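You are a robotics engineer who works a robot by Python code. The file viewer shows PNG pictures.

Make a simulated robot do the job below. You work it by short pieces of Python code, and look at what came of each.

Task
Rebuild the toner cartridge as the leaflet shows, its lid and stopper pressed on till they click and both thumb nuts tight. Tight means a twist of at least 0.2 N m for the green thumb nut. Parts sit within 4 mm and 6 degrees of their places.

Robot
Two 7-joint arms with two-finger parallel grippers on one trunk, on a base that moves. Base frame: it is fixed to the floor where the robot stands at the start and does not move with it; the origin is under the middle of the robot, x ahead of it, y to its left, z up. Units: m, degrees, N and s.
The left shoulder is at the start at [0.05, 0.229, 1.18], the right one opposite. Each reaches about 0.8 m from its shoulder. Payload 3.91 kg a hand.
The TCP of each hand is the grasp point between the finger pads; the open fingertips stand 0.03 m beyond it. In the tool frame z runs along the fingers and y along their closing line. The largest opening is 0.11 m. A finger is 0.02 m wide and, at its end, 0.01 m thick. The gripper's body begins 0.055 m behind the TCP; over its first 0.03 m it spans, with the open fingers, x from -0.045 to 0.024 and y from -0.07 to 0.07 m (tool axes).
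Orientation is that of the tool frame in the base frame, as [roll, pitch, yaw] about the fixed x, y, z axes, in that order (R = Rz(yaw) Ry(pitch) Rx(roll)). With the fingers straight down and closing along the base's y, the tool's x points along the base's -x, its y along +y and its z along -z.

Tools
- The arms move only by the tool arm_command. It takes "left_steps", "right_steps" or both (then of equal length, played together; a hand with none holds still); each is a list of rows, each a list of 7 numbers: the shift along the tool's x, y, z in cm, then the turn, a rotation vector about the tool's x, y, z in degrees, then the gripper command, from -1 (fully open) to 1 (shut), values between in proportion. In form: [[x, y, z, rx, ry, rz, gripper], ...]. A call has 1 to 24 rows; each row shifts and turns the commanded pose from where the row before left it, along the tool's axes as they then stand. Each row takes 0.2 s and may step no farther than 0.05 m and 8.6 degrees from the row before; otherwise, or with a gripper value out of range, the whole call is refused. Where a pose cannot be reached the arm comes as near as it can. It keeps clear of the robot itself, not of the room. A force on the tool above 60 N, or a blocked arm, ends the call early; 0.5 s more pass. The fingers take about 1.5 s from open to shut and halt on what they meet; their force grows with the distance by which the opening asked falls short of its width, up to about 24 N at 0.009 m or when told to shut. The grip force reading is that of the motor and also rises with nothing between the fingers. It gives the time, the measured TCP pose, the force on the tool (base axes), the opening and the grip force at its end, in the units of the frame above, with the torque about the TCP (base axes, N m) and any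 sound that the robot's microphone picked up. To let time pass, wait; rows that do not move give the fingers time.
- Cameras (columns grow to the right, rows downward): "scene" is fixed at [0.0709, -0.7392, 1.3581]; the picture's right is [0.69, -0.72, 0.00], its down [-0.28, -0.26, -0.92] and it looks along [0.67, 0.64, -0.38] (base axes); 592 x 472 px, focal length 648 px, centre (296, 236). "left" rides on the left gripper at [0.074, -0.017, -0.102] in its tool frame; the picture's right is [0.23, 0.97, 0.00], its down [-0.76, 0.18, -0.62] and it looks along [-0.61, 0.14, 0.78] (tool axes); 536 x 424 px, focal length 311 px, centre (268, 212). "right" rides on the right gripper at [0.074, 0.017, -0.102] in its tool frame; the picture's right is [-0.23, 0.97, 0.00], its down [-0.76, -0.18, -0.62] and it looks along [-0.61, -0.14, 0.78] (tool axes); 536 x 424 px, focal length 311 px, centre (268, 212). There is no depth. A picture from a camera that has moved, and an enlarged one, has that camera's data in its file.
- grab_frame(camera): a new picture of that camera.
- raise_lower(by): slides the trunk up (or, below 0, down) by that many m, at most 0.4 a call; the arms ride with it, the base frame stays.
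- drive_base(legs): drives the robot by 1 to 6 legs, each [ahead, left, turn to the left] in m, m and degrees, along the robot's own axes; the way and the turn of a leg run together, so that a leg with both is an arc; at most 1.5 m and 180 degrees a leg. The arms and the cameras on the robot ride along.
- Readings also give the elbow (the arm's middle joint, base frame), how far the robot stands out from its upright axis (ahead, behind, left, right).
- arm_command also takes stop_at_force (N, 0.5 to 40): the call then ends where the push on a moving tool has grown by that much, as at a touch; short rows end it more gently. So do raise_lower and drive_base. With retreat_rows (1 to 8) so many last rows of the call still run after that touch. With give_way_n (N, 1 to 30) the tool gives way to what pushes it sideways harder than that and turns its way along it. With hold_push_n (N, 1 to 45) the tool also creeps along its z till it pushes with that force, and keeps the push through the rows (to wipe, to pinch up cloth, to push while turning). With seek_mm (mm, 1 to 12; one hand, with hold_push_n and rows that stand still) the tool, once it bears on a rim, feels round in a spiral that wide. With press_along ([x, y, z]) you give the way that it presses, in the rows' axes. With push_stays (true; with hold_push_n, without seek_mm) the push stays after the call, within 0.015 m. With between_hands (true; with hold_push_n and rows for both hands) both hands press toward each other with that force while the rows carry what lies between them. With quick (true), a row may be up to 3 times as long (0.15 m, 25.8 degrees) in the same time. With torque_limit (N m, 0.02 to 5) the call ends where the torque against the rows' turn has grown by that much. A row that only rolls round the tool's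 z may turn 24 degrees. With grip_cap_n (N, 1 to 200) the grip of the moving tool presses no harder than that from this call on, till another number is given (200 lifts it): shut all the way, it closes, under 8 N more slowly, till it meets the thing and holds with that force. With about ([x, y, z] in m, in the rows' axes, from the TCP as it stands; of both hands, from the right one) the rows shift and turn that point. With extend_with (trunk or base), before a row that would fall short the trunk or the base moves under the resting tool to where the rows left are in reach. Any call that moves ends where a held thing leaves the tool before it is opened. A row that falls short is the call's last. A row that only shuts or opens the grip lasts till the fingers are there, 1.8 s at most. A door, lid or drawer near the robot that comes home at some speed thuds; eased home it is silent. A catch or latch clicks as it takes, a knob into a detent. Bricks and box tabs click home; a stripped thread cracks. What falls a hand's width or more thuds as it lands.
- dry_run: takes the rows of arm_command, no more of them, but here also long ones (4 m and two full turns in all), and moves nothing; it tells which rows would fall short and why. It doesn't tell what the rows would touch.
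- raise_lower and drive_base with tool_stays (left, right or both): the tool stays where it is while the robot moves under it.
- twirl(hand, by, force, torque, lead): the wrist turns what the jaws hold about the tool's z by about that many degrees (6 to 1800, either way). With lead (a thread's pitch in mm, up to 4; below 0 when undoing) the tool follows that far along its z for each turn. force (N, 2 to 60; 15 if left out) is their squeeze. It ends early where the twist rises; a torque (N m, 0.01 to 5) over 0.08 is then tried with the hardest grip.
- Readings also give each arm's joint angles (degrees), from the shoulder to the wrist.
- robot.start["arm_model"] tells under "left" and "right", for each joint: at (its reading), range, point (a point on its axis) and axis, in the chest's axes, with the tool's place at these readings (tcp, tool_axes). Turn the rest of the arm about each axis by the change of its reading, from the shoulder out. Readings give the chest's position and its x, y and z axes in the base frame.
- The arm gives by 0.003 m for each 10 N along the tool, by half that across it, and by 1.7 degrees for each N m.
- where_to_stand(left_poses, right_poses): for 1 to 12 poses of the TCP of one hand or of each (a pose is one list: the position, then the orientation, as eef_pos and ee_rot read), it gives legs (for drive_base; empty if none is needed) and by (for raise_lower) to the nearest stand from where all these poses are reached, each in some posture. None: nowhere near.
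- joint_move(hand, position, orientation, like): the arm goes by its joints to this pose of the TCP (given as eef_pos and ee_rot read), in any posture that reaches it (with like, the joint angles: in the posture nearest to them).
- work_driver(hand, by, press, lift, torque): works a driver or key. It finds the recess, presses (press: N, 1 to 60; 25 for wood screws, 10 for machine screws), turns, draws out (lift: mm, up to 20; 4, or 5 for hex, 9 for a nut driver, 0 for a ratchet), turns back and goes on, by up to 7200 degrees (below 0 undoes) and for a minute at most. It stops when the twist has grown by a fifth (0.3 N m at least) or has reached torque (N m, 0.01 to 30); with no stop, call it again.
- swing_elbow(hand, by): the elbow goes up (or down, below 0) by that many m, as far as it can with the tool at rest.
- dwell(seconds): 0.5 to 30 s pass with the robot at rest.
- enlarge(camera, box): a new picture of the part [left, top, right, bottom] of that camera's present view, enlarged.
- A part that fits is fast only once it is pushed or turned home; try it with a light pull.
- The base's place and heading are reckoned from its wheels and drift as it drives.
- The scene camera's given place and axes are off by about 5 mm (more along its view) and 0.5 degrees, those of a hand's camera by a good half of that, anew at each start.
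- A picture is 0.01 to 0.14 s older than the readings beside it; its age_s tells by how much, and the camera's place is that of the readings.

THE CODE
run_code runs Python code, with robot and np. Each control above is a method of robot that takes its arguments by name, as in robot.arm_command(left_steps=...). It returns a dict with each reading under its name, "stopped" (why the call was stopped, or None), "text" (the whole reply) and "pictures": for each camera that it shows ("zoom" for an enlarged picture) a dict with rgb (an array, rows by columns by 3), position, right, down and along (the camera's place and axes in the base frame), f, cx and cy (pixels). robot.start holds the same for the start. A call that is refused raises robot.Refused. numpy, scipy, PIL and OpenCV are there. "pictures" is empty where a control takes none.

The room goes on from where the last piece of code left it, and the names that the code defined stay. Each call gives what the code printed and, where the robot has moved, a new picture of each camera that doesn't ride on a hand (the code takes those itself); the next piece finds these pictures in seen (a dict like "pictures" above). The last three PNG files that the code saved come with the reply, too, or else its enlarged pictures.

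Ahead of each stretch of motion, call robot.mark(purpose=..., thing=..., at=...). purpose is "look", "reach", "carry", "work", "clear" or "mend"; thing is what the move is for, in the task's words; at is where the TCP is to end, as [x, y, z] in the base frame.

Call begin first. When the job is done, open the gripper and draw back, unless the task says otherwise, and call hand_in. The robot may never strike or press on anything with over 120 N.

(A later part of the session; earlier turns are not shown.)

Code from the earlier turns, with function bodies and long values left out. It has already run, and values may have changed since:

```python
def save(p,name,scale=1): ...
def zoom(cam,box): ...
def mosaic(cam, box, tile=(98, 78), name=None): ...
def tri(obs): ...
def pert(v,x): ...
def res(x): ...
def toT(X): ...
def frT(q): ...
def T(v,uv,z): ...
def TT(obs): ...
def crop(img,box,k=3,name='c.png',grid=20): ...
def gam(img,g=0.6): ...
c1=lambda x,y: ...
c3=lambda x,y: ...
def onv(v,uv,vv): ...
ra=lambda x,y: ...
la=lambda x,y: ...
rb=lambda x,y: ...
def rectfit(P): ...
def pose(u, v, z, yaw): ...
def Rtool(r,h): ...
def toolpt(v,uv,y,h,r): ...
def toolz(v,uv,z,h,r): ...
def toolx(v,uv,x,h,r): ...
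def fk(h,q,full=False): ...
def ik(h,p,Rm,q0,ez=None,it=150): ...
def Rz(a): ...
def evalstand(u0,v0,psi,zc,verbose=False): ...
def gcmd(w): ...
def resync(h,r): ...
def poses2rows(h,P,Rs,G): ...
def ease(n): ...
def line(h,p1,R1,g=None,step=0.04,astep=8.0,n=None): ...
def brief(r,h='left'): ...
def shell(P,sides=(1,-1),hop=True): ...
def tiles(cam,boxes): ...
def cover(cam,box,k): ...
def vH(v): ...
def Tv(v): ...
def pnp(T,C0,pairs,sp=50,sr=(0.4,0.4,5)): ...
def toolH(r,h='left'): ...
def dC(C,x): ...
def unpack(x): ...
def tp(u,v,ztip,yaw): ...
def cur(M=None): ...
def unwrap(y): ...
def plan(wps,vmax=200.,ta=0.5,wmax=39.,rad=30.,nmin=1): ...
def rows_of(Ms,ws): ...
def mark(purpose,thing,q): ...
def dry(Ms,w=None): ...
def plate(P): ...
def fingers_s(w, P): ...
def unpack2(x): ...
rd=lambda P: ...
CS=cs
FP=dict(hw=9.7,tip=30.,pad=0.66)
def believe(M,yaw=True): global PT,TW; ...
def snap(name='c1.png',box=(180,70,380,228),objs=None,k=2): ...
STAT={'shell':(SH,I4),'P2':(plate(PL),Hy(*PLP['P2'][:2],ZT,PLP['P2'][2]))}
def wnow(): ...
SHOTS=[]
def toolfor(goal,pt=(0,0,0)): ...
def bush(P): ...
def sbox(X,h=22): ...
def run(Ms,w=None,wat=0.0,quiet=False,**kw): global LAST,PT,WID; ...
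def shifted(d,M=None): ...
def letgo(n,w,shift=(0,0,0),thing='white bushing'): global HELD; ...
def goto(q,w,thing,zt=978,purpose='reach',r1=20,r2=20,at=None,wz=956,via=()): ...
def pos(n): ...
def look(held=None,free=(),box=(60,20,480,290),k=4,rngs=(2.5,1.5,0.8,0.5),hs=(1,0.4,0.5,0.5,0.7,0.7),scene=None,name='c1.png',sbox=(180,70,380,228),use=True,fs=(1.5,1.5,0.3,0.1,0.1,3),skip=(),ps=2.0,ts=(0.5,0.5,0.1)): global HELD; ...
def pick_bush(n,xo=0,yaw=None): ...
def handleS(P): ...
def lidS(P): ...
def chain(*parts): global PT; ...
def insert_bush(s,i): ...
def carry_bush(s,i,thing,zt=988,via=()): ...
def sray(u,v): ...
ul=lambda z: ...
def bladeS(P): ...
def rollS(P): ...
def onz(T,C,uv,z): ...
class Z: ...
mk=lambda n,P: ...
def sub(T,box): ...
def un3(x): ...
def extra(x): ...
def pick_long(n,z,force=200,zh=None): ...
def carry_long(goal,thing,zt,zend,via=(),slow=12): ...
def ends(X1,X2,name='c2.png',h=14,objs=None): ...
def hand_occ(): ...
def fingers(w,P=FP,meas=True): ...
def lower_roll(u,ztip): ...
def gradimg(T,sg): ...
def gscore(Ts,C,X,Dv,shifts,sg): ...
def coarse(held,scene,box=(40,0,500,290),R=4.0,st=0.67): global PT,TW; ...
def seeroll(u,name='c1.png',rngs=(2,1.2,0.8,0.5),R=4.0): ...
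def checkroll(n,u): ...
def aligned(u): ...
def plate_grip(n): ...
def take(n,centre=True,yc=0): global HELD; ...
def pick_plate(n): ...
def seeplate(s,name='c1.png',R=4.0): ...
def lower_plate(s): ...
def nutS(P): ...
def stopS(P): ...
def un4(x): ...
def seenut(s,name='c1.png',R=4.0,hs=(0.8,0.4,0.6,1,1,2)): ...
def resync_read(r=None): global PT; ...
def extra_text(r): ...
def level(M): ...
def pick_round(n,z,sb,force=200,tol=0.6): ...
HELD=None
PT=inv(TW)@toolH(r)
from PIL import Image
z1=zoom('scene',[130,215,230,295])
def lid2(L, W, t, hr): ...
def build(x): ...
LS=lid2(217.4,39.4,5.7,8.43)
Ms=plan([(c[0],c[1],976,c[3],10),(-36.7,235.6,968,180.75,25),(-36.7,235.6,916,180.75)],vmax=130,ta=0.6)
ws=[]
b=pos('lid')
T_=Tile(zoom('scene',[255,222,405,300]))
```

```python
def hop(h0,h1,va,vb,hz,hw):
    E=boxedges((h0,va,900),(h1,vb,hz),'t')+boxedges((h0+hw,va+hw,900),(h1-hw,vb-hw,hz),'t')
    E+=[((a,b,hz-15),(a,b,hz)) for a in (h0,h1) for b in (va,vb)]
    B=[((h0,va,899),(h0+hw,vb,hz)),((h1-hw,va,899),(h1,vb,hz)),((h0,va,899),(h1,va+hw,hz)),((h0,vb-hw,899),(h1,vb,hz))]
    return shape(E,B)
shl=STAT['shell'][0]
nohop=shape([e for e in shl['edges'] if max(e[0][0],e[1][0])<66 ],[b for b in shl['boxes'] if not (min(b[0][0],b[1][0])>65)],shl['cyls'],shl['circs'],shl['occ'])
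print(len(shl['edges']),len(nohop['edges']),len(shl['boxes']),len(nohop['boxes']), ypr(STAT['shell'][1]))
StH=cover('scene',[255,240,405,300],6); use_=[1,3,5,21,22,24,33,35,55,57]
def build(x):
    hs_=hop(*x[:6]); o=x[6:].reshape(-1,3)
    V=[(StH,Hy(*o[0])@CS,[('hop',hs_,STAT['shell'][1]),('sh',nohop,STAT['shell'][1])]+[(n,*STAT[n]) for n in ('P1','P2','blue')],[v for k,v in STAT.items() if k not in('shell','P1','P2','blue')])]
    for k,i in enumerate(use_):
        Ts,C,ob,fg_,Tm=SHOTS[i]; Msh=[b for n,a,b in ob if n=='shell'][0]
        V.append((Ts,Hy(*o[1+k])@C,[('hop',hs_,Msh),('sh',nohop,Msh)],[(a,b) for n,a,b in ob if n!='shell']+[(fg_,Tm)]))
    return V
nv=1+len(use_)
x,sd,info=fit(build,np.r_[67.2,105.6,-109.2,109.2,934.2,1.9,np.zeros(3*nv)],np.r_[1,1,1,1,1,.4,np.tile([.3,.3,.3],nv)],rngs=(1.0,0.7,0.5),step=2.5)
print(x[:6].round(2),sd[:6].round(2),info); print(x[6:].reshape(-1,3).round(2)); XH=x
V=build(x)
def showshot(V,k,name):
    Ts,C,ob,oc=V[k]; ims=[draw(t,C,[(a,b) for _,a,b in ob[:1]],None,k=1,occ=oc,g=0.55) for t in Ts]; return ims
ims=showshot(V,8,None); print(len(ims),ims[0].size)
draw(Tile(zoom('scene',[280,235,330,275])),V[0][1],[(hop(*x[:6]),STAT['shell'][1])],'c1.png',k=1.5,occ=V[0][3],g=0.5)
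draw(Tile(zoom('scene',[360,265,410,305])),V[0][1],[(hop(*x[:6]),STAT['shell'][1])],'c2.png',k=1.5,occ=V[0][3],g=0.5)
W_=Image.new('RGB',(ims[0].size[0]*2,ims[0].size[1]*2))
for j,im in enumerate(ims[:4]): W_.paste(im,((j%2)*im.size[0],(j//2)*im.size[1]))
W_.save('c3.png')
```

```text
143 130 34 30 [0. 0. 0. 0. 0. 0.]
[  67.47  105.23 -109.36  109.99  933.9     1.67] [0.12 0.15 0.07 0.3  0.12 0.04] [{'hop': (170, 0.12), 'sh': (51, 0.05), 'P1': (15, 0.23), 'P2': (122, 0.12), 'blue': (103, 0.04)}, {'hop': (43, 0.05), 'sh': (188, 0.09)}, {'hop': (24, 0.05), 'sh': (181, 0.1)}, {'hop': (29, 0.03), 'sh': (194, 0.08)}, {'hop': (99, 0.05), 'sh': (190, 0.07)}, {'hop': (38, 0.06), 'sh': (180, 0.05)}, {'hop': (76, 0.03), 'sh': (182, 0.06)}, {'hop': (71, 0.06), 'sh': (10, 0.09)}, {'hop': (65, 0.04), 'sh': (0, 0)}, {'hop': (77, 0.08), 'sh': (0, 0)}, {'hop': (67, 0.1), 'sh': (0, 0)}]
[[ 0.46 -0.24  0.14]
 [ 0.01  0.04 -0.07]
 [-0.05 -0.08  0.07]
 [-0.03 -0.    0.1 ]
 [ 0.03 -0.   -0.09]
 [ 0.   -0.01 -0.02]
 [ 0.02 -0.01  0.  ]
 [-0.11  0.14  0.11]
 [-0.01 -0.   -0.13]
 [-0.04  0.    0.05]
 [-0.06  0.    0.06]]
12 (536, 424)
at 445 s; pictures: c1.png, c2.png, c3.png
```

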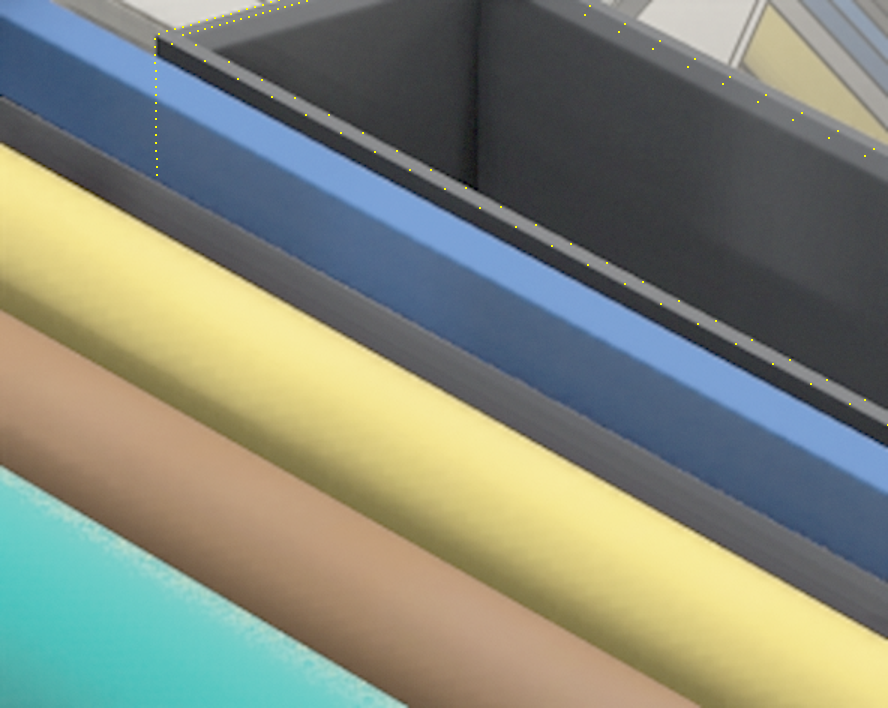

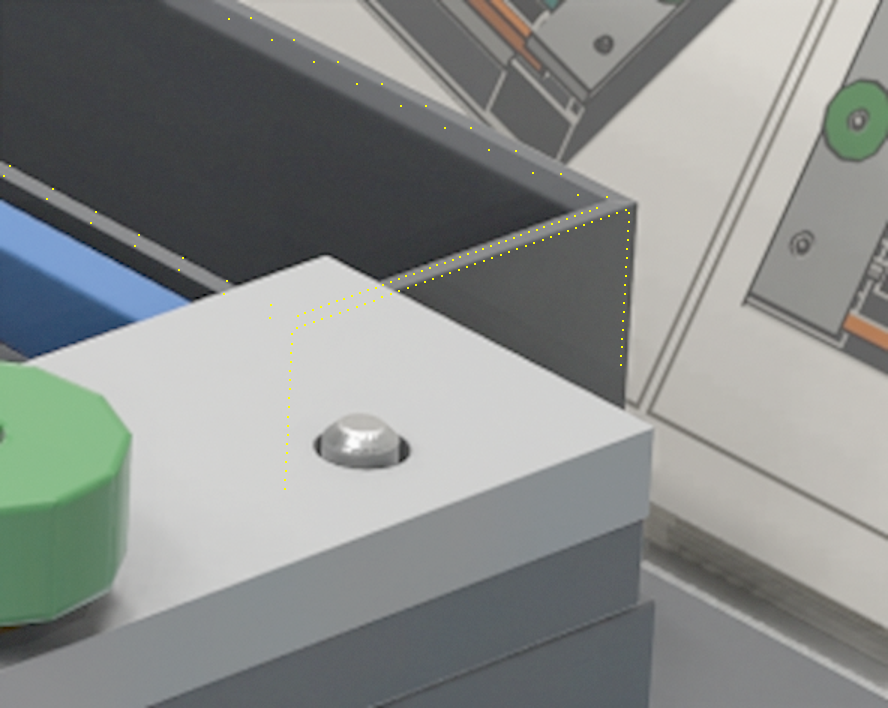

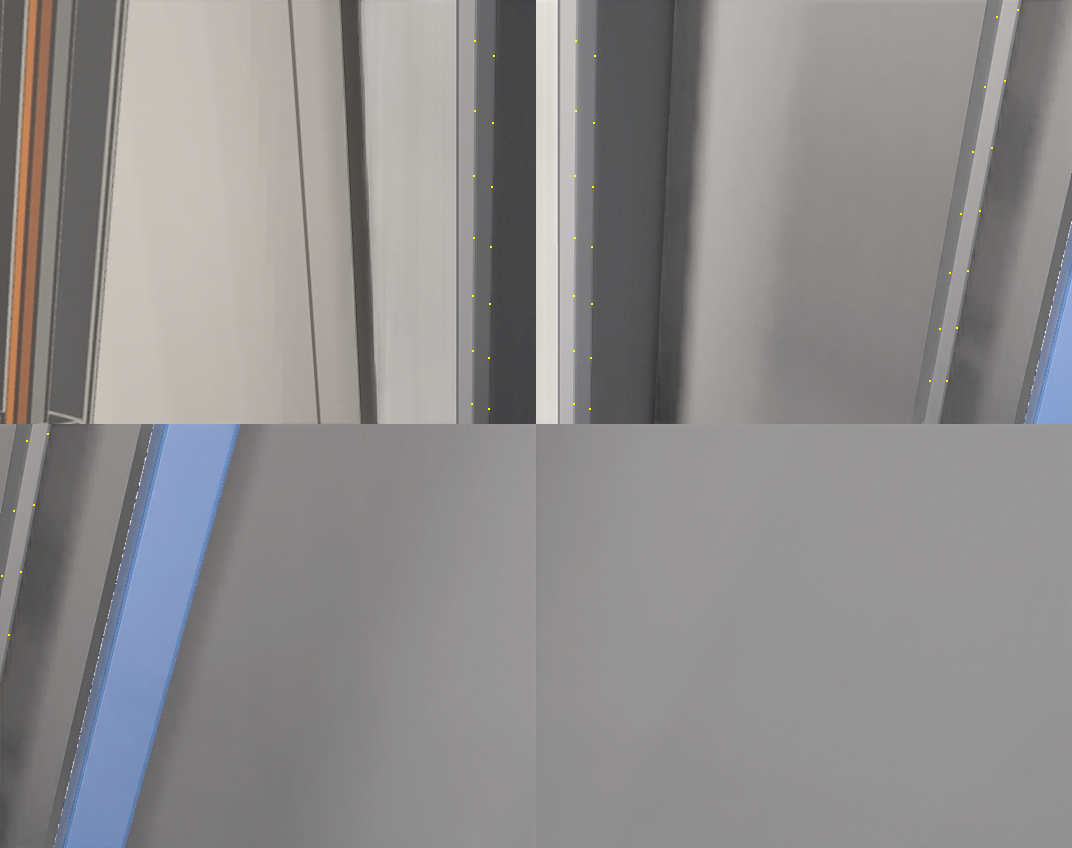

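```python
def hop(h0,h1,va,vb,hz,hw,cw=1.4,cd=2.0,he=1.7):
    E=boxedges((h0,va,900),(h1,vb,hz),'t')+boxedges((h0+hw,va+he,900),(h1-hw,vb-he,hz),'t')
    E+=[((a,b,hz-15),(a,b,hz)) for a in (h0,h1) for b in (va,vb)]
    E+=[((a,va+4,hz-cd),(a,vb-4,hz-cd)) for a in (h0+hw+cw,h1-hw-cw)]
    B=[((h0,va,899),(h0+hw,vb,hz)),((h1-hw,va,899),(h1,vb,hz)),((h0,va,899),(h1,va+he,hz)),((h0,vb-he,899),(h1,vb,hz))]
    return shape(E,B)
def build(x):
    hs_=hop(*x[:9]); o=x[9:].reshape(-1,3)
    V=[(StH,Hy(*o[0])@CS,[('hop',hs_,STAT['shell'][1]),('sh',nohop,STAT['shell'][1])]+[(n,*STAT[n]) for n in ('P1','P2','blue')],[v for k,v in STAT.items() if k not in('shell','P1','P2','blue')])]
    for k,i in enumerate(use_):
        Ts,C,ob,fg_,Tm=SHOTS[i]; Msh=[b for n,a,b in ob if n=='shell'][0]
        V.append((Ts,Hy(*o[1+k])@C,[('hop',hs_,Msh),('sh',nohop,Msh)],[(a,b) for n,a,b in ob if n!='shell']+[(fg_,Tm)]))
    return V
x,sd,info=fit(build,np.r_[67.4,106.8,-109.3,109.3,934.0,1.55,1.4,1.6,1.7,np.zeros(3*nv)],np.r_[1,1,1,1,1,.4,.5,1,.5,np.tile([.3,.3,.3],nv)],rngs=(0.7,0.5,0.4),step=2.5)
print(x[:9].round(2),sd[:9].round(2),info); print(x[9:].reshape(-1,3).round(2)); XH=x
V=build(x)
draw(Tile(zoom('scene',[280,235,330,275])),V[0][1],[(hop(*x[:9]),STAT['shell'][1])],'c1.png',k=1.5,occ=V[0][3],g=0.5)
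draw(Tile(zoom('scene',[360,265,410,305])),V[0][1],[(hop(*x[:9]),STAT['shell'][1])],'c2.png',k=1.5,occ=V[0][3],g=0.5)
ims=showshot(V,4,None); print(len(ims))
n_=len(ims); W_=Image.new('RGB',(ims[0].size[0]*4,ims[0].size[1]*3))
for j,im in enumerate(ims[:12]): W_.paste(im,((j%4)*im.size[0],(j//4)*im.size[1]))
W_.save('c3.png')
```

```text
[  67.47  106.97 -109.23  110.03  933.86    1.68    1.26    1.66    1.49] [0.11 0.15 0.08 0.29 0.12 0.04 0.04 0.05 0.1 ] [{'hop': (250, 0.1), 'sh': (52, 0.04), 'P1': (15, 0.24), 'P2': (122, 0.12), 'blue': (103, 0.04)}, {'hop': (88, 0.06), 'sh': (188, 0.09)}, {'hop': (37, 0.05), 'sh': (182, 0.09)}, {'hop': (59, 0.03), 'sh': (193, 0.08)}, {'hop': (161, 0.04), 'sh': (190, 0.06)}, {'hop': (39, 0.06), 'sh': (180, 0.05)}, {'hop': (115, 0.04), 'sh': (182, 0.05)}, {'hop': (110, 0.03), 'sh': (10, 0.1)}, {'hop': (101, 0.03), 'sh': (0, 0)}, {'hop': (119, 0.03), 'sh': (0, 0)}, {'hop': (103, 0.04), 'sh': (0, 0)}]
[[ 0.45 -0.29  0.18]
 [ 0.03  0.04 -0.12]
 [-0.05 -0.08  0.04]
 [-0.03 -0.    0.06]
 [ 0.    0.   -0.08]
 [-0.01  0.   -0.02]
 [ 0.03 -0.02 -0.08]
 [-0.06  0.15  0.08]
 [ 0.02  0.   -0.11]
 [-0.06 -0.   -0.  ]
 [-0.08 -0.    0.01]]
12
at 445 s; pictures: c1.png, c2.png
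```

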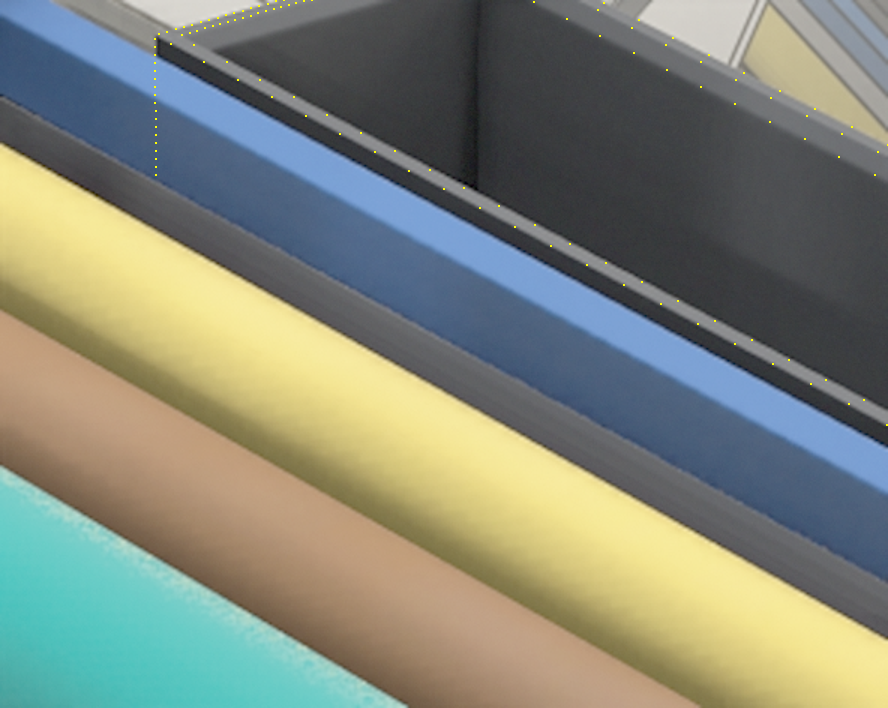

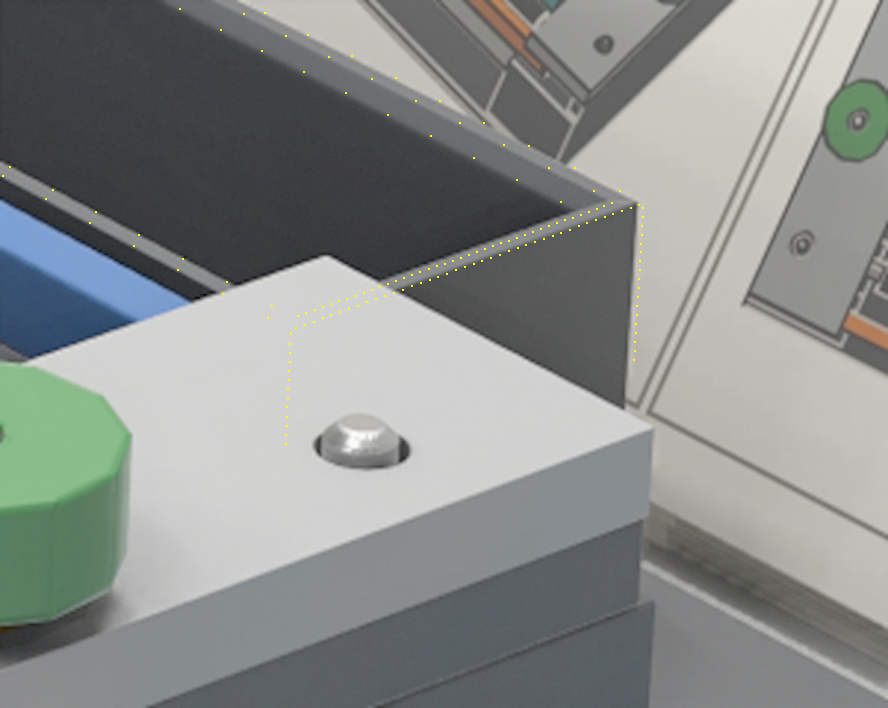

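```python
hp=hop(67.47,106.97,-109.1,109.1,933.9,1.68,1.26,1.66,1.55)
SH2=shape(nohop['edges']+hp['edges'],nohop['boxes']+hp['boxes'],nohop['cyls'],nohop['circs'],nohop['occ'])
STAT['shell']=(SH2,STAT['shell'][1])
c=cur(); c[3]=unwrap(c[3]); g=toolfor((87.2,0,952.5,-90)); print(c,g)
mark('carry','hopper lid',(g[0],g[1],939))
Ms=chain(([(c[0],c[1],c[2]+10,c[3])],dict(vmax=40,ta=0.2)),([(c[0],c[1],988,c[3],25),(g[0],g[1],986,g[3],18),g],dict(vmax=150,ta=0.5)))
for M in Ms: print(np.round(cur(M),1))
dry(Ms)
Image.fromarray(z1['rgb']).save('c1.png')
```

```text
[-36.8487 235.6557 903.5013 180.8997] [ 87.356    0.458  948.595   89.9497]
[ -36.8  235.7  906.  -179.1]
[ -36.8  235.7  911.  -179.1]
[ -36.8  235.7  913.5 -179.1]
[ -36.8  235.7  919.2 -179.1]
[ -36.8  235.7  936.3 -179.1]
[ -36.8  235.6  963.3 -179.1]
[-31.1 224.8 986.1 176.7]
[-21.  205.7 987.7 169.3]
[-10.9 186.6 987.6 161.9]
[ -0.8 167.4 987.4 154.5]
[  9.3 148.3 987.3 147.1]
[ 19.4 129.2 987.1 139.7]
[ 29.5 110.  986.9 132.3]
[ 39.6  90.9 986.8 124.9]
[ 49.7  71.8 986.6 117.5]
[ 59.8  52.7 986.4 110.1]
[ 69.9  33.5 986.3 102.7]
[ 80.   14.4 986.1  95.3]
[ 87.    1.1 971.3  90.2]
[ 87.4   0.5 954.3  89.9]
[ 87.4   0.5 948.6  89.9]
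21 every row is in reach
at 445 s; pictures: scene, c1.png
```

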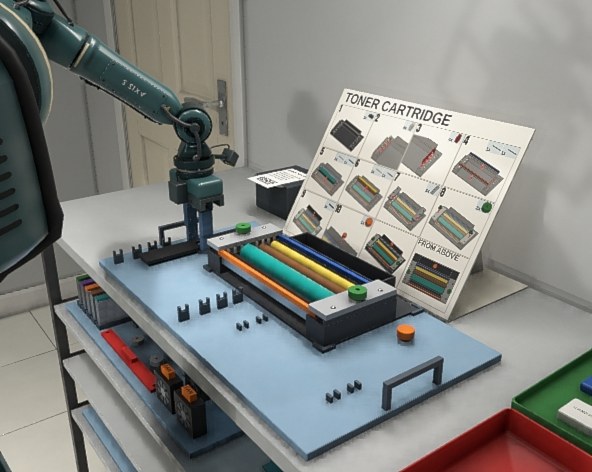

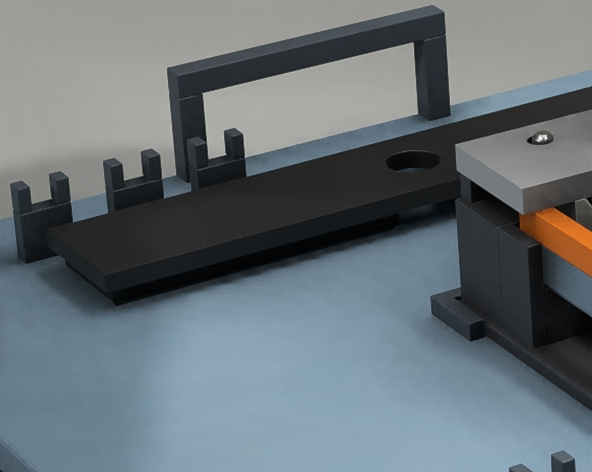

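```python
r=run(Ms[:3])
h0=HELD[1].copy()
look(HELD,scene=[130,210,270,285],hs=(.8,.4,1,1,1,.5),rngs=(2.5,1.2,0.8,0.5),box=(40,0,500,290),name=None,ts=(.1,.1,.02))
d=xH(inv(h0)@HELD[1]); print(d.round(2))
if np.abs(d[:3]).max()<1.0 and np.abs(d[3:]).max()<1.0 and r['left_grip_width']>0.038:
    c=cur(); c[3]=unwrap(c[3]); g=toolfor((87.2,0,952.5,-90))
    r=run(plan([(c[0],c[1],988,c[3],25),(g[0],g[1],986,g[3],18),g],vmax=150,ta=0.5))
    SLID=[265,225,410,305]
    coarse(HELD,SLID,R=4.0)
    look(HELD,scene=SLID,hs=(.5,.3,.5,.5,.5,.3),rngs=(2,1.2,0.8,0.5),box=(40,0,500,290),sbox=(110,0,450,270),ts=(.2,.2,.03))
    print(xH(HELD[1]).round(2))
draw(Tile(zoom('scene',[265,205,410,320])),CS,list(STAT.values())+[(HELD[0],PT@HELD[1])],'c2.png',k=2,occ=[(fingers(wnow(),FP,False),PT)],g=0.55)
```

```text
t 445.6 cmd [ -36.8  235.7  913.5 -179.1] read [ -35.3  236.8  912.3 -179.2] F [ 0.5 -0.5 -1. ] Tz -0.01 w 39.5 gf 23.6
tool [ -36.73  235.85  912.94 -179.13] d [ 0.12  0.19 -0.57  0.12  0.02 -0.03] sd [0.28 0.25 0.22] tray [-0. -0.  0.] [{'shell': (36, 0.05), 'P1': (63, 0.1), 'held': (65, 0.03)}, {'shell': (147, 0.09), 'W4': (5, 0.06), 'W3': (24, 0.15), 'W2': (25, 0.3), 'W1': (9, 0.23), 'orange': (63, 0.16), 'black': (29, 0.05), 'drum': (22, 0.1), 'brown': (12, 0.05), 'P1': (132, 0.06), 'n2': (104, 0.17), 'held': (161, 0.03)}]
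held [-36.32 235.7  916.64   0.18   0.15   0.92] d [-0.04 -0.06 -0.2  -0.17 -0.03  0.  ] sd [0.2  0.06 0.29 0.19 0.13 0.08]
[-0.05  0.   -0.2  -0.04 -0.01  0.  ]
t 449.5 cmd [ 87.4   0.4 948.8  89.9] read [ 89.9   1.5 947.7  89.8] F [ 0.4  0.5 -1.1] Tz 0.03 w 39.5 gf 23.9
coarse [ 0.  2. -2.] 2.04
tool [ 87.2    1.07 946.89  89.86] d [-0.17 -1.37  0.09 -0.04 -0.22 -0.09] sd [0.08 0.24 0.25] tray [-0. -0. -0.] [{'blue': (51, 0.06), 'orange': (30, 0.07), 'black': (16, 0.24), 'drum': (41, 0.13), 'brown': (37, 0.09), 'yellow': (34, 0.03), 'held': (60, 0.08)}, {'shell': (181, 0.14), 'W4': (25, 0.12), 'blue': (103, 0.05), 'orange': (40, 0.02), 'black': (22, 0.06), 'drum': (32, 0.05), 'brown': (38, 0.07), 'yellow': (51, 0.03), 'P1': (21, 0.08), 'P2': (105, 0.19), 'n1': (105, 0.1), 'held': (186, 0.04)}]
held [ 87.39   0.24 951.33  -0.3   -0.01 -90.01] d [ 0.4   0.25  0.73 -0.7  -0.11  0.08] sd [0.19 0.07 0.26 0.17 0.13 0.08]
[  0.83  -0.2   25.57 179.7   -0.2   -0.01]
at 450 s; pictures: scene, c1.png, c2.png
```

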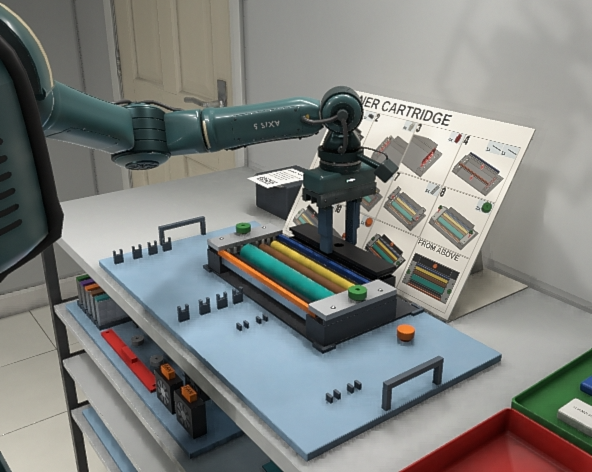

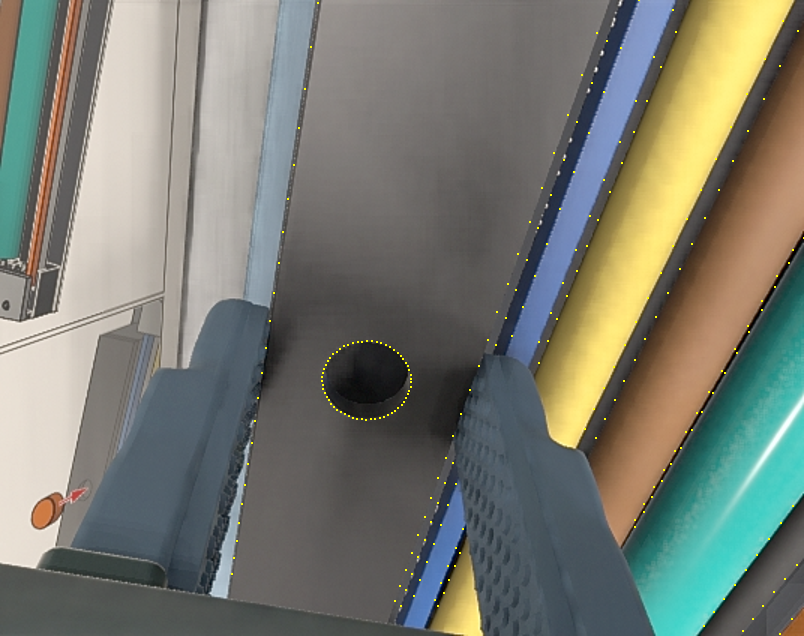

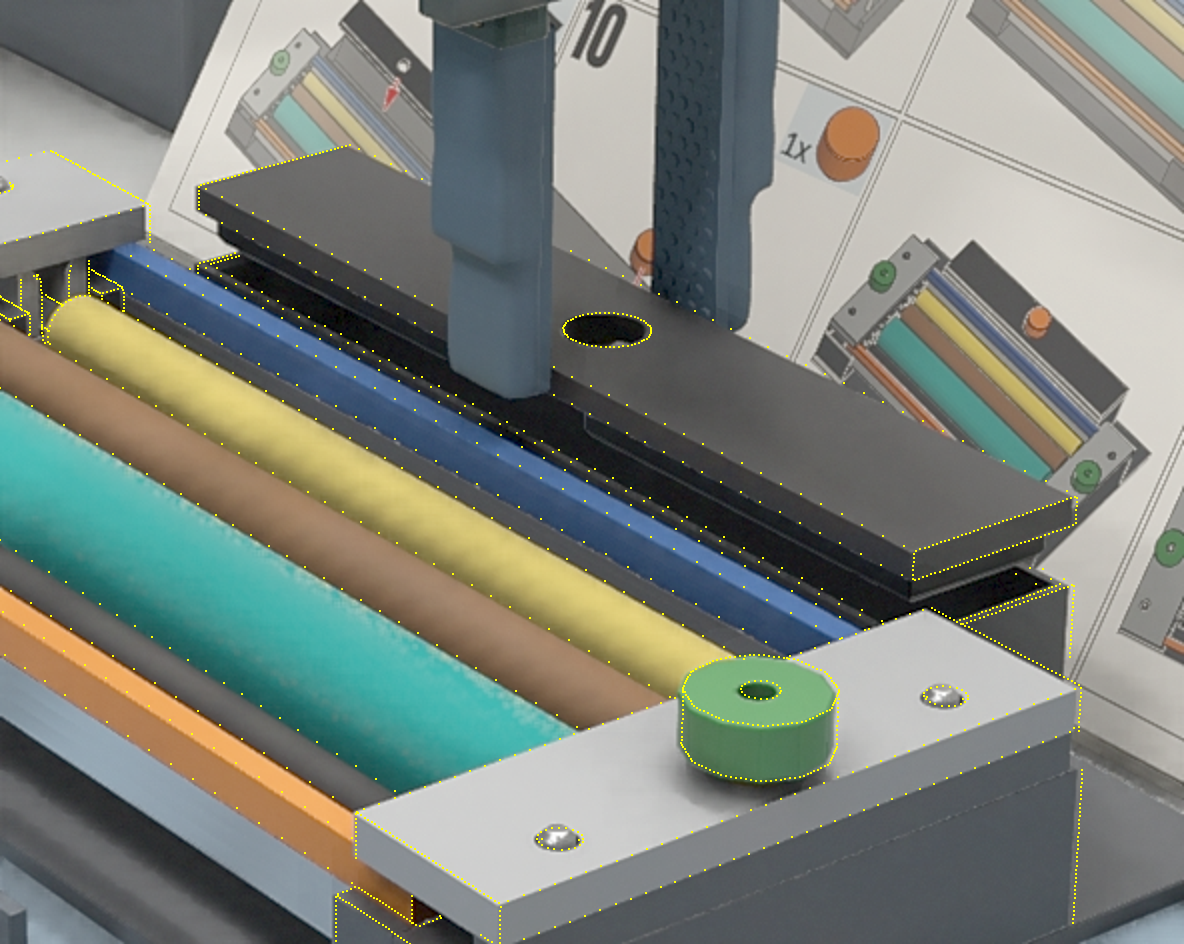

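```python
g=toolfor((87.2,0,943.4,-90)); c=cur(); print(c,g)
r=run(plan([(g[0],g[1],c[2]-2,g[3],1),g],vmax=8,ta=0.3),stop_at_force=5)
coarse(HELD,SLID,R=2.0)
look(HELD,scene=SLID,hs=(.5,.3,.5,.5,.5,.3),rngs=(1.2,0.8,0.5),box=(40,0,500,290),sbox=(110,0,450,270),ts=(.2,.2,.03))
print(xH(HELD[1]).round(2))
draw(Tile(zoom('scene',[275,215,405,310])),CS,list(STAT.values())+[(HELD[0],PT@HELD[1])],'c2.png',k=2,occ=[(fingers(wnow(),FP,False),PT)],g=0.55)
```

```text
[ 87.2006   1.0688 946.8937  89.8588] [ 87.0068   0.8303 938.9661  89.8688]
t 451.1 cmd [ 87.    0.8 939.   89.9] read [ 89.5   1.4 939.1  90. ] F [ 0.1  0.2 -0.1] Tz 0.01 w 39.5 gf 23.4
coarse [-1.3  1.3  0. ] 1.68
tool [ 85.88   1.76 939.24  89.85] d [ 0.2  -0.42  0.27 -0.   -0.2  -0.02] sd [0.07 0.23 0.19] tray [-0.  0. -0.] [{'shell': (18, 0.06), 'blue': (46, 0.12), 'orange': (23, 0.04), 'black': (14, 0.07), 'drum': (38, 0.12), 'brown': (36, 0.08), 'yellow': (34, 0.02), 'held': (60, 0.09)}, {'shell': (156, 0.16), 'W4': (25, 0.12), 'blue': (100, 0.06), 'orange': (40, 0.02), 'black': (22, 0.05), 'drum': (32, 0.05), 'brown': (38, 0.07), 'yellow': (50, 0.04), 'P1': (22, 0.1), 'P2': (105, 0.19), 'n1': (105, 0.1), 'held': (201, 0.05)}]
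held [ 86.13   0.69 944.15  -0.31   0.02 -89.97] d [ 0.24 -0.03  0.47 -0.21  0.02  0.05] sd [0.18 0.06 0.2  0.16 0.11 0.07]
[  1.07  -0.25  25.1  179.69  -0.28   0.03]
at 451 s; pictures: scene, c1.png, c2.png
```

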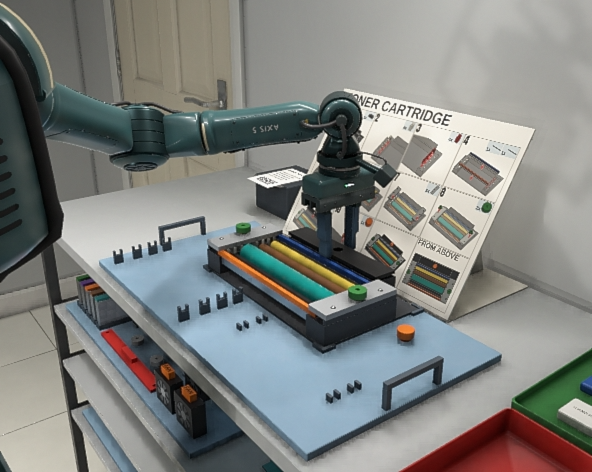

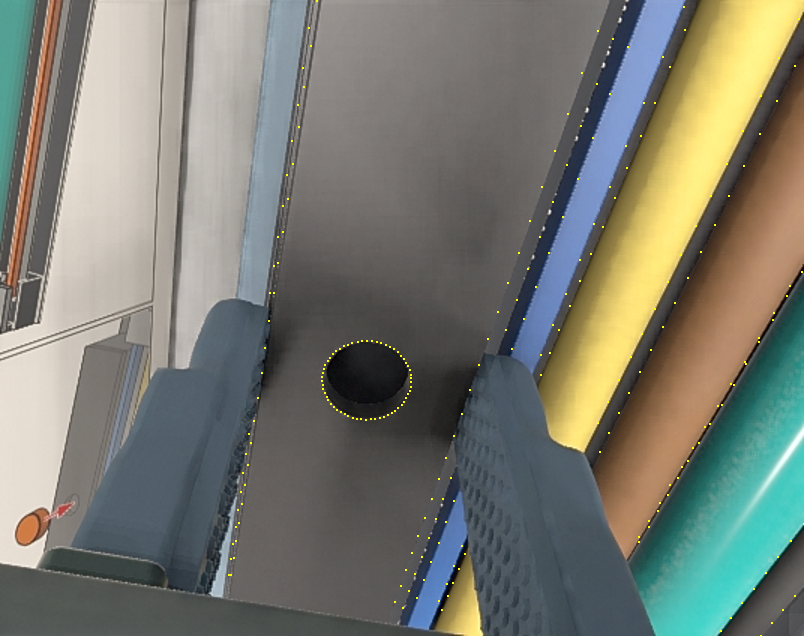

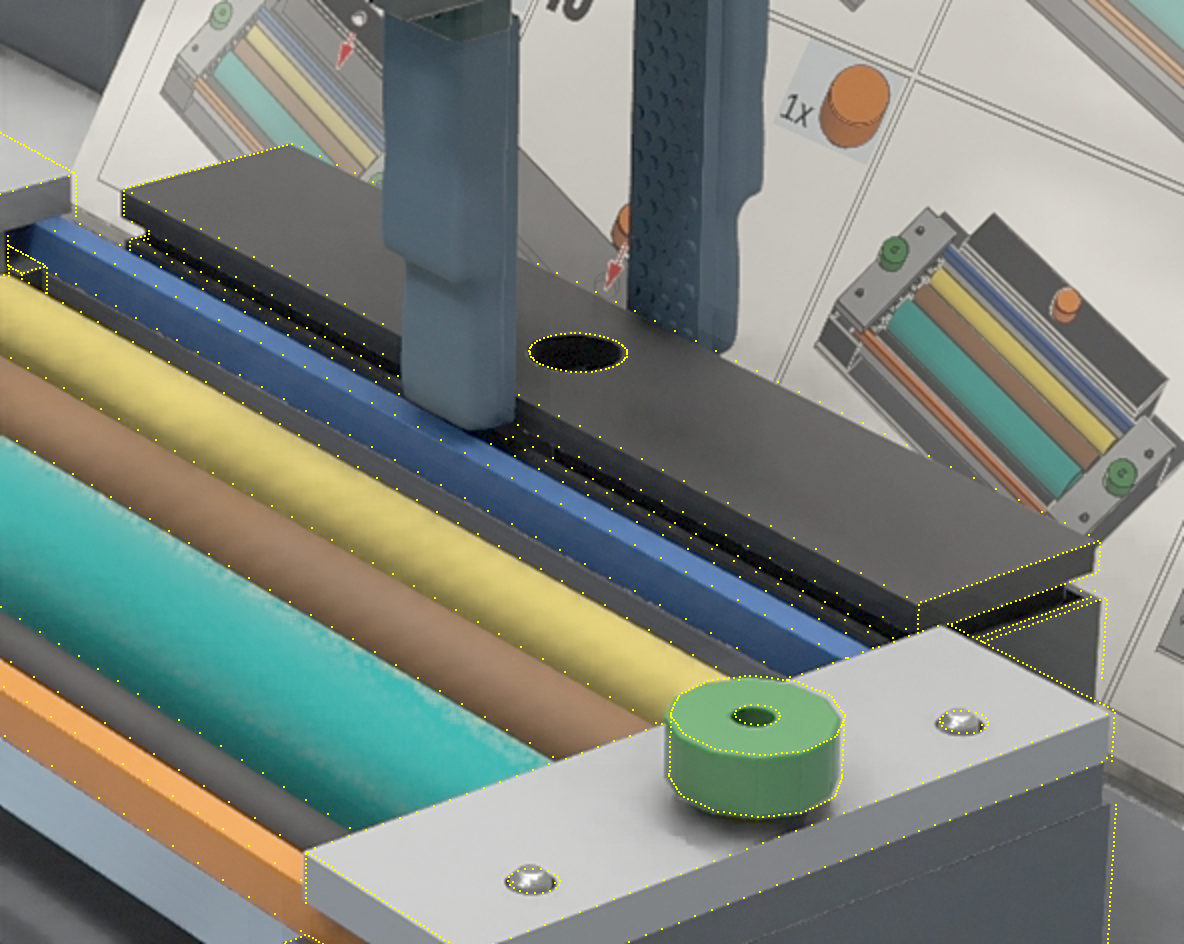

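```python
c=cur()
r=run(plan([(c[0]+1.0,c[1]-0.6,c[2]-0.2,c[3])],vmax=4,ta=0.2),stop_at_force=5)
look(HELD,scene=SLID,hs=(.3,.2,.3,.5,.5,.3),rngs=(1.2,0.8,0.5),box=(40,0,500,290),sbox=(110,0,450,270),ts=(.2,.2,.03))
print(xH(HELD[1]).round(2))
draw(Tile(zoom('scene',[275,215,405,310])),CS,list(STAT.values())+[(HELD[0],PT@HELD[1])],'c2.png',k=2,occ=[(fingers(wnow(),FP,False),PT)],g=0.55)
```

```text
t 452.2 cmd [ 86.9   1.2 939.   89.8] read [ 88.9   3.1 938.4  89.9] F [-0.6 -0.2 -0. ] Tz -0.01 w 39.5 gf 23.4
tool [ 86.69   1.38 939.6   89.88] d [-0.18  0.22  0.56  0.01 -0.13  0.03] sd [0.08 0.22 0.19] tray [-0. -0.  0.] [{'blue': (46, 0.12), 'orange': (23, 0.06), 'black': (14, 0.07), 'drum': (38, 0.11), 'brown': (36, 0.08), 'yellow': (34, 0.04), 'held': (64, 0.08)}, {'shell': (159, 0.19), 'W4': (25, 0.12), 'blue': (100, 0.06), 'orange': (40, 0.02), 'black': (22, 0.05), 'drum': (32, 0.05), 'brown': (38, 0.07), 'yellow': (51, 0.04), 'P1': (21, 0.1), 'P2': (105, 0.19), 'n1': (105, 0.1), 'held': (204, 0.06)}]
held [ 86.9    0.31 944.44  -0.39   0.01 -89.98] d [ 0.01 -0.1  -0.06 -0.21 -0.02 -0.04] sd [0.17 0.06 0.2  0.15 0.12 0.07]
[  1.08  -0.21  25.16 179.61  -0.23   0.02]
at 452 s; pictures: scene, c1.png, c2.png
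```

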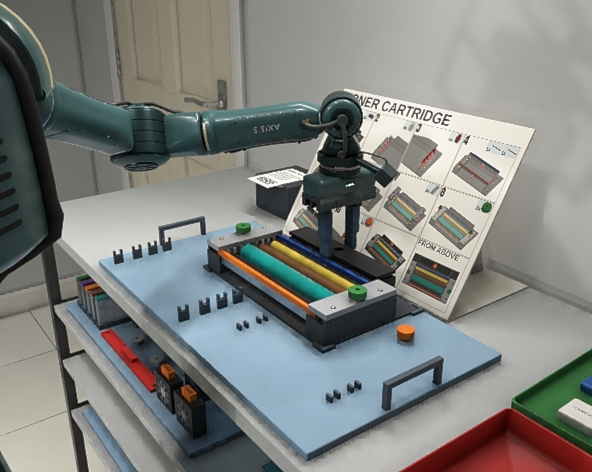

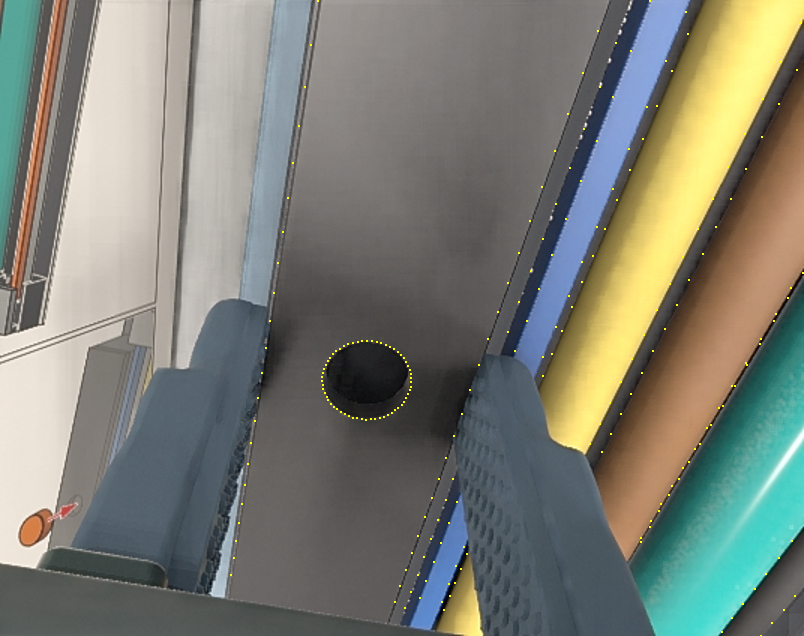

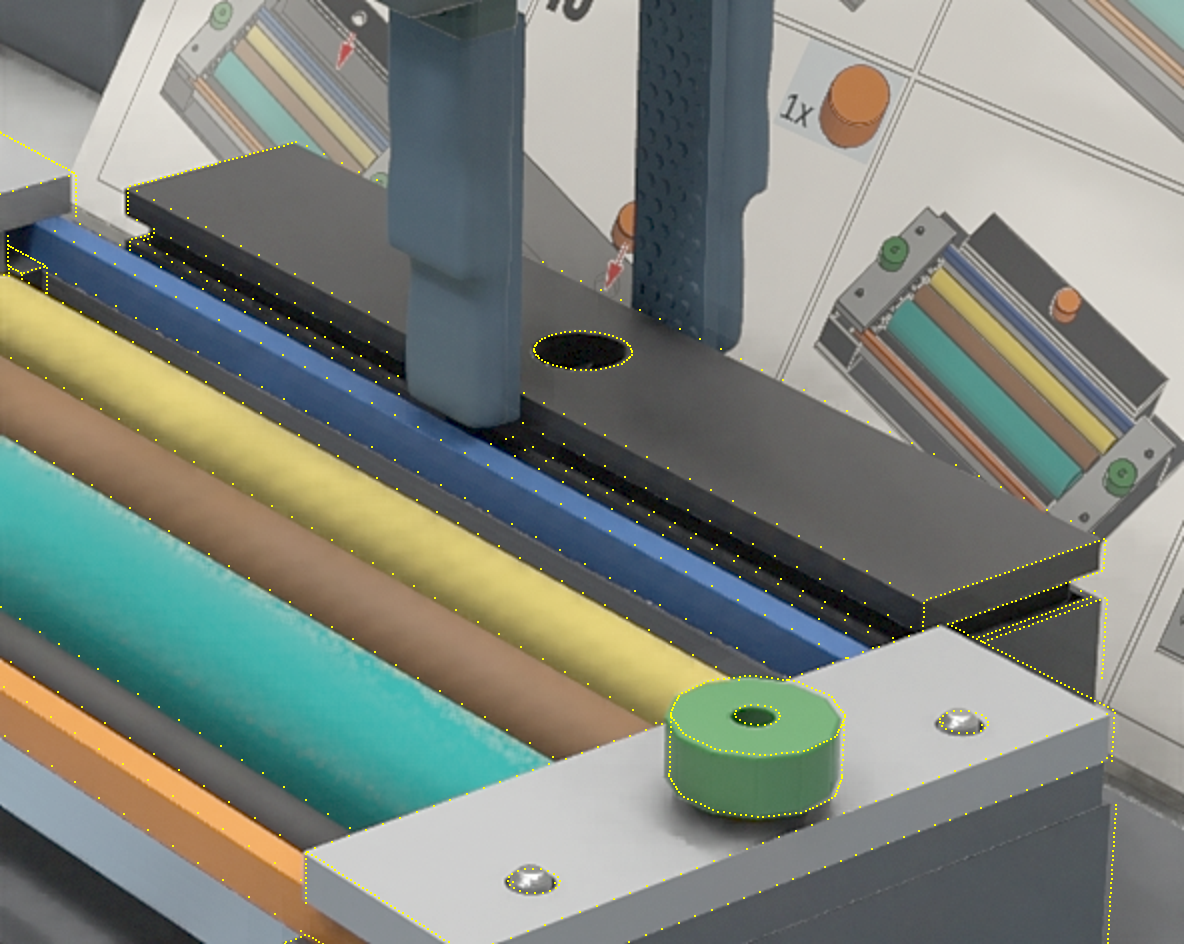

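```python
STAT['lid']=(HELD[0],PT@HELD[1]); HELD=None; c=cur()
mark('work','hopper lid',(87.2,0,939.6))
r=run([PT]*2,46)
print(*extra_text(r),sep='\n')
def seelid(zs=np.arange(939,945.1,0.5),name='c2.png'):
    # search the lid's height first, then fit it freely
    St=cover('scene',SLID,6); best=[]
    occ=[v for k,v in STAT.items() if k!='lid']+[(fingers(wnow(),FP,False),PT)]
    for z in zs:
        M=Hy(87.2,0,z,-90); _,_,X,Dv=samples(LS,M,CS,occ+[(LS,M)],1.5); best.append(gscore(St,CS,X,Dv,np.zeros((1,3)),2.0)[0])
    z=zs[int(np.argmax(best))]; print('z search',z,np.round(np.array(best)/np.max(best),2))
    STAT['lid']=(LS,Hy(87.2,0,z,-90))
    look(free=['lid'],scene=SLID,rngs=(1.5,1.0,0.7,0.5),box=(40,0,500,290),sbox=(110,0,450,270),fs=(.6,.6,1,1.5,.6,.3),ts=(.1,.1,.02))
    draw(Tile(zoom('scene',[275,215,405,310])),CS,list(STAT.values()),name,k=2,occ=[(fingers(wnow(),FP,False),PT)],g=0.55)
seelid()
```

```text
t 453.0 cmd [ 86.7   1.4 939.6  89.9] read [ 88.6   3.5 938.8  90. ] F [ 1.  -0.2 -0.3] Tz 0.0 w 45.4 gf 0.1
left_eef_pos: [0.8012, -0.1028, 0.9679]
left_ee_rot: [-179.9, -0.1, -98.2]
left_ft_force: [1.0, -0.3, -0.3]
left_mean force: [-0.24, 0.18, -0.5]
left_ft_torque: [-0.02, -0.02, 0.0]
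left_grip_width: 0.0454
left_gripper_force: 0.1
left_joint angles: [47.6, 50.9, -39.5, 77.6, -118.0, 97.9, -52.2]
left joints allow a turn about the tool's z of: [120.0, -240.0]
z search 941.0 [0.31 0.54 0.76 0.9  1.   0.93 0.67 0.46 0.37 0.37 0.36 0.36 0.36]
tool [ 86.35   1.88 938.67  89.86] d [-0.35  0.5  -0.93  0.02 -0.02 -0.02] sd [0.08 0.25 0.26] tray [-0. -0.  0.] [{'blue': (49, 0.11), 'orange': (23, 0.04), 'black': (14, 0.04), 'drum': (36, 0.14), 'brown': (34, 0.1), 'yellow': (34, 0.04), 'lid': (65, 0.05)}, {'shell': (153, 0.16), 'W4': (25, 0.14), 'blue': (99, 0.08), 'orange': (40, 0.01), 'black': (22, 0.06), 'drum': (32, 0.05), 'brown': (38, 0.06), 'yellow': (50, 0.05), 'P1': (22, 0.12), 'P2': (105, 0.18), 'n1': (105, 0.1), 'lid': (196, 0.09)}]
lid [ 87.67   0.42 940.88  -0.25   0.14 -90.  ]
at 453 s; pictures: scene, c1.png, c2.png
```

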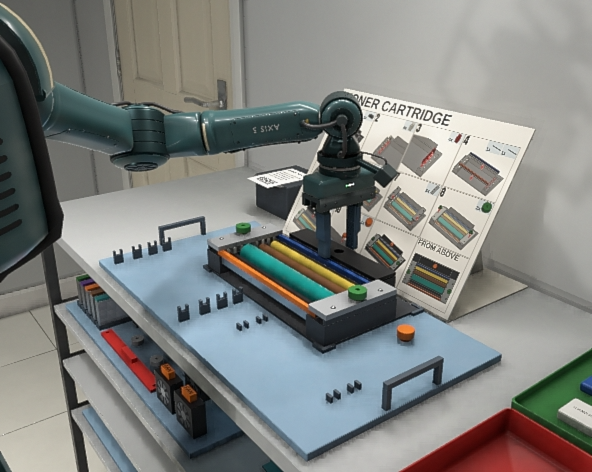

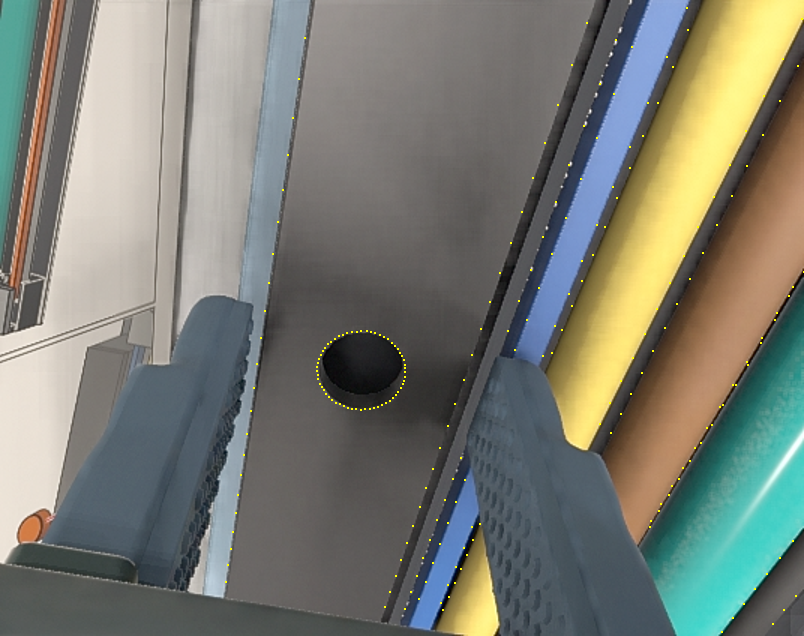

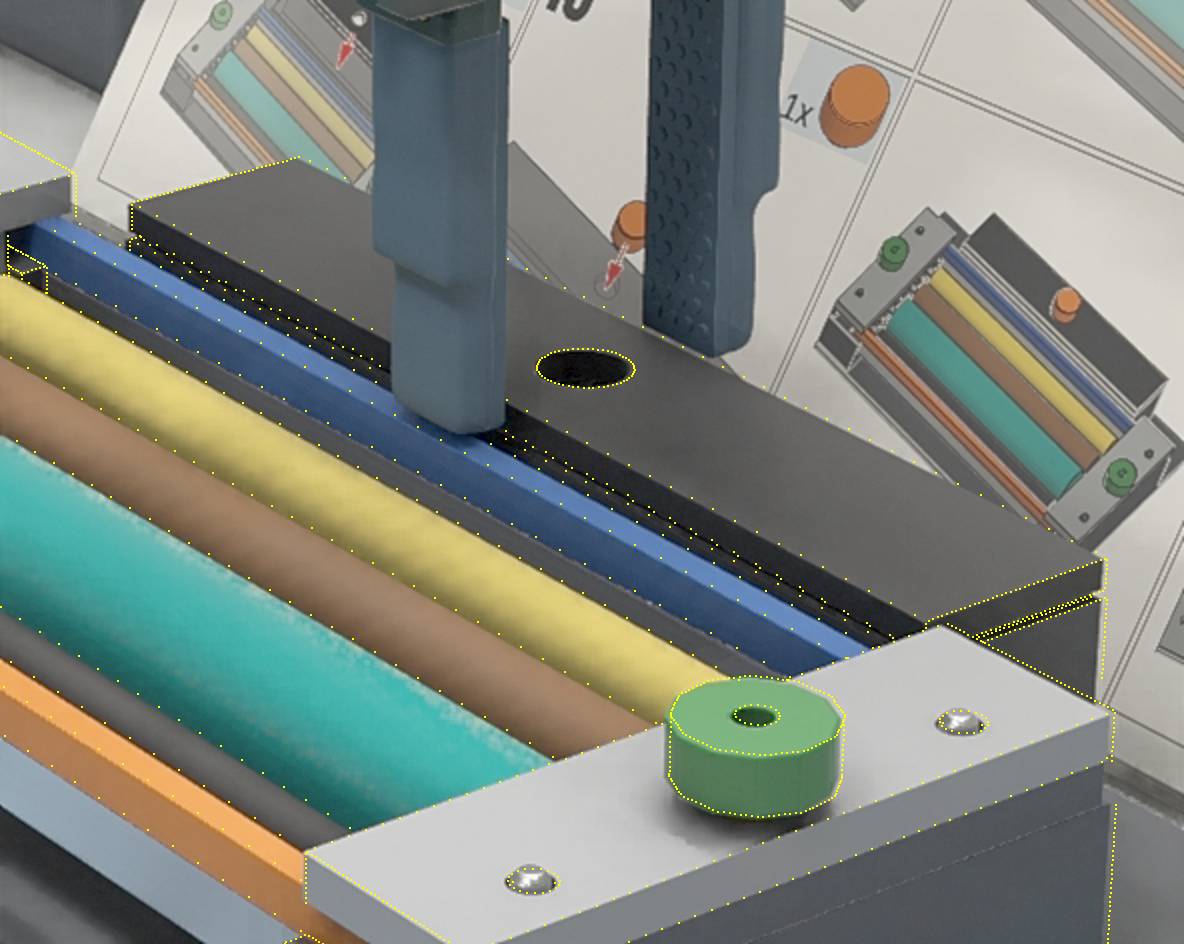

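```python
c=cur()
Ms=chain(([(87.0,1.0,946.0,90)],dict(vmax=25,ta=0.2)))
r=run(Ms+[Ms[-1]]*2,[46]*len(Ms)+[16]*2)
r=run(plan([(87.3,0.5,942.6,90)],vmax=12,ta=0.2),16)
P_before=PT.copy()
r=run([PT]*5,16,hold_push_n=20)
print(r['stopped'],*extra_text(r),sep='\n')
draw(Tile(zoom('scene',[275,215,405,310])),CS,list(STAT.values()),'c2.png',k=2,occ=[(fingers(wnow(),FP,False),PT)],g=0.55)
```

```text
t 454.8 cmd [ 87.   1. 946.  90.] read [ 90.4   3.8 944.3  90. ] F [ 0.5 -0.2  0.8] Tz 0.01 w 15.8 gf 0.1
t 455.6 cmd [ 87.3   0.5 942.6  90. ] read [ 88.6   2.4 941.7  90. ] F [-0.3 -0.   0.8] Tz 0.0 w 15.8 gf 0.1
t 456.8 cmd [ 87.3   0.5 942.6  90. ] read [ 89.5   0.8 938.8  90. ] F [-0.9  0.8 19.1] Tz 0.0 w 15.7 gf 0.9
None
left_eef_pos: [0.802, -0.1061, 0.9689]
left_ee_rot: [-179.8, -0.1, -98.2]
left_ft_force: [-0.8, 0.9, 19.1]
left_mean force: [-0.98, 1.37, 13.47]
left_ft_torque: [0.13, 0.22, 0.0]
left_grip_width: 0.0157
left_gripper_force: 0.9
left_joint angles: [48.2, 50.4, -39.8, 76.7, -118.2, 97.8, -52.6]
left joints allow a turn about the tool's z of: [120.0, -240.0]
at 457 s; pictures: scene, c2.png
```

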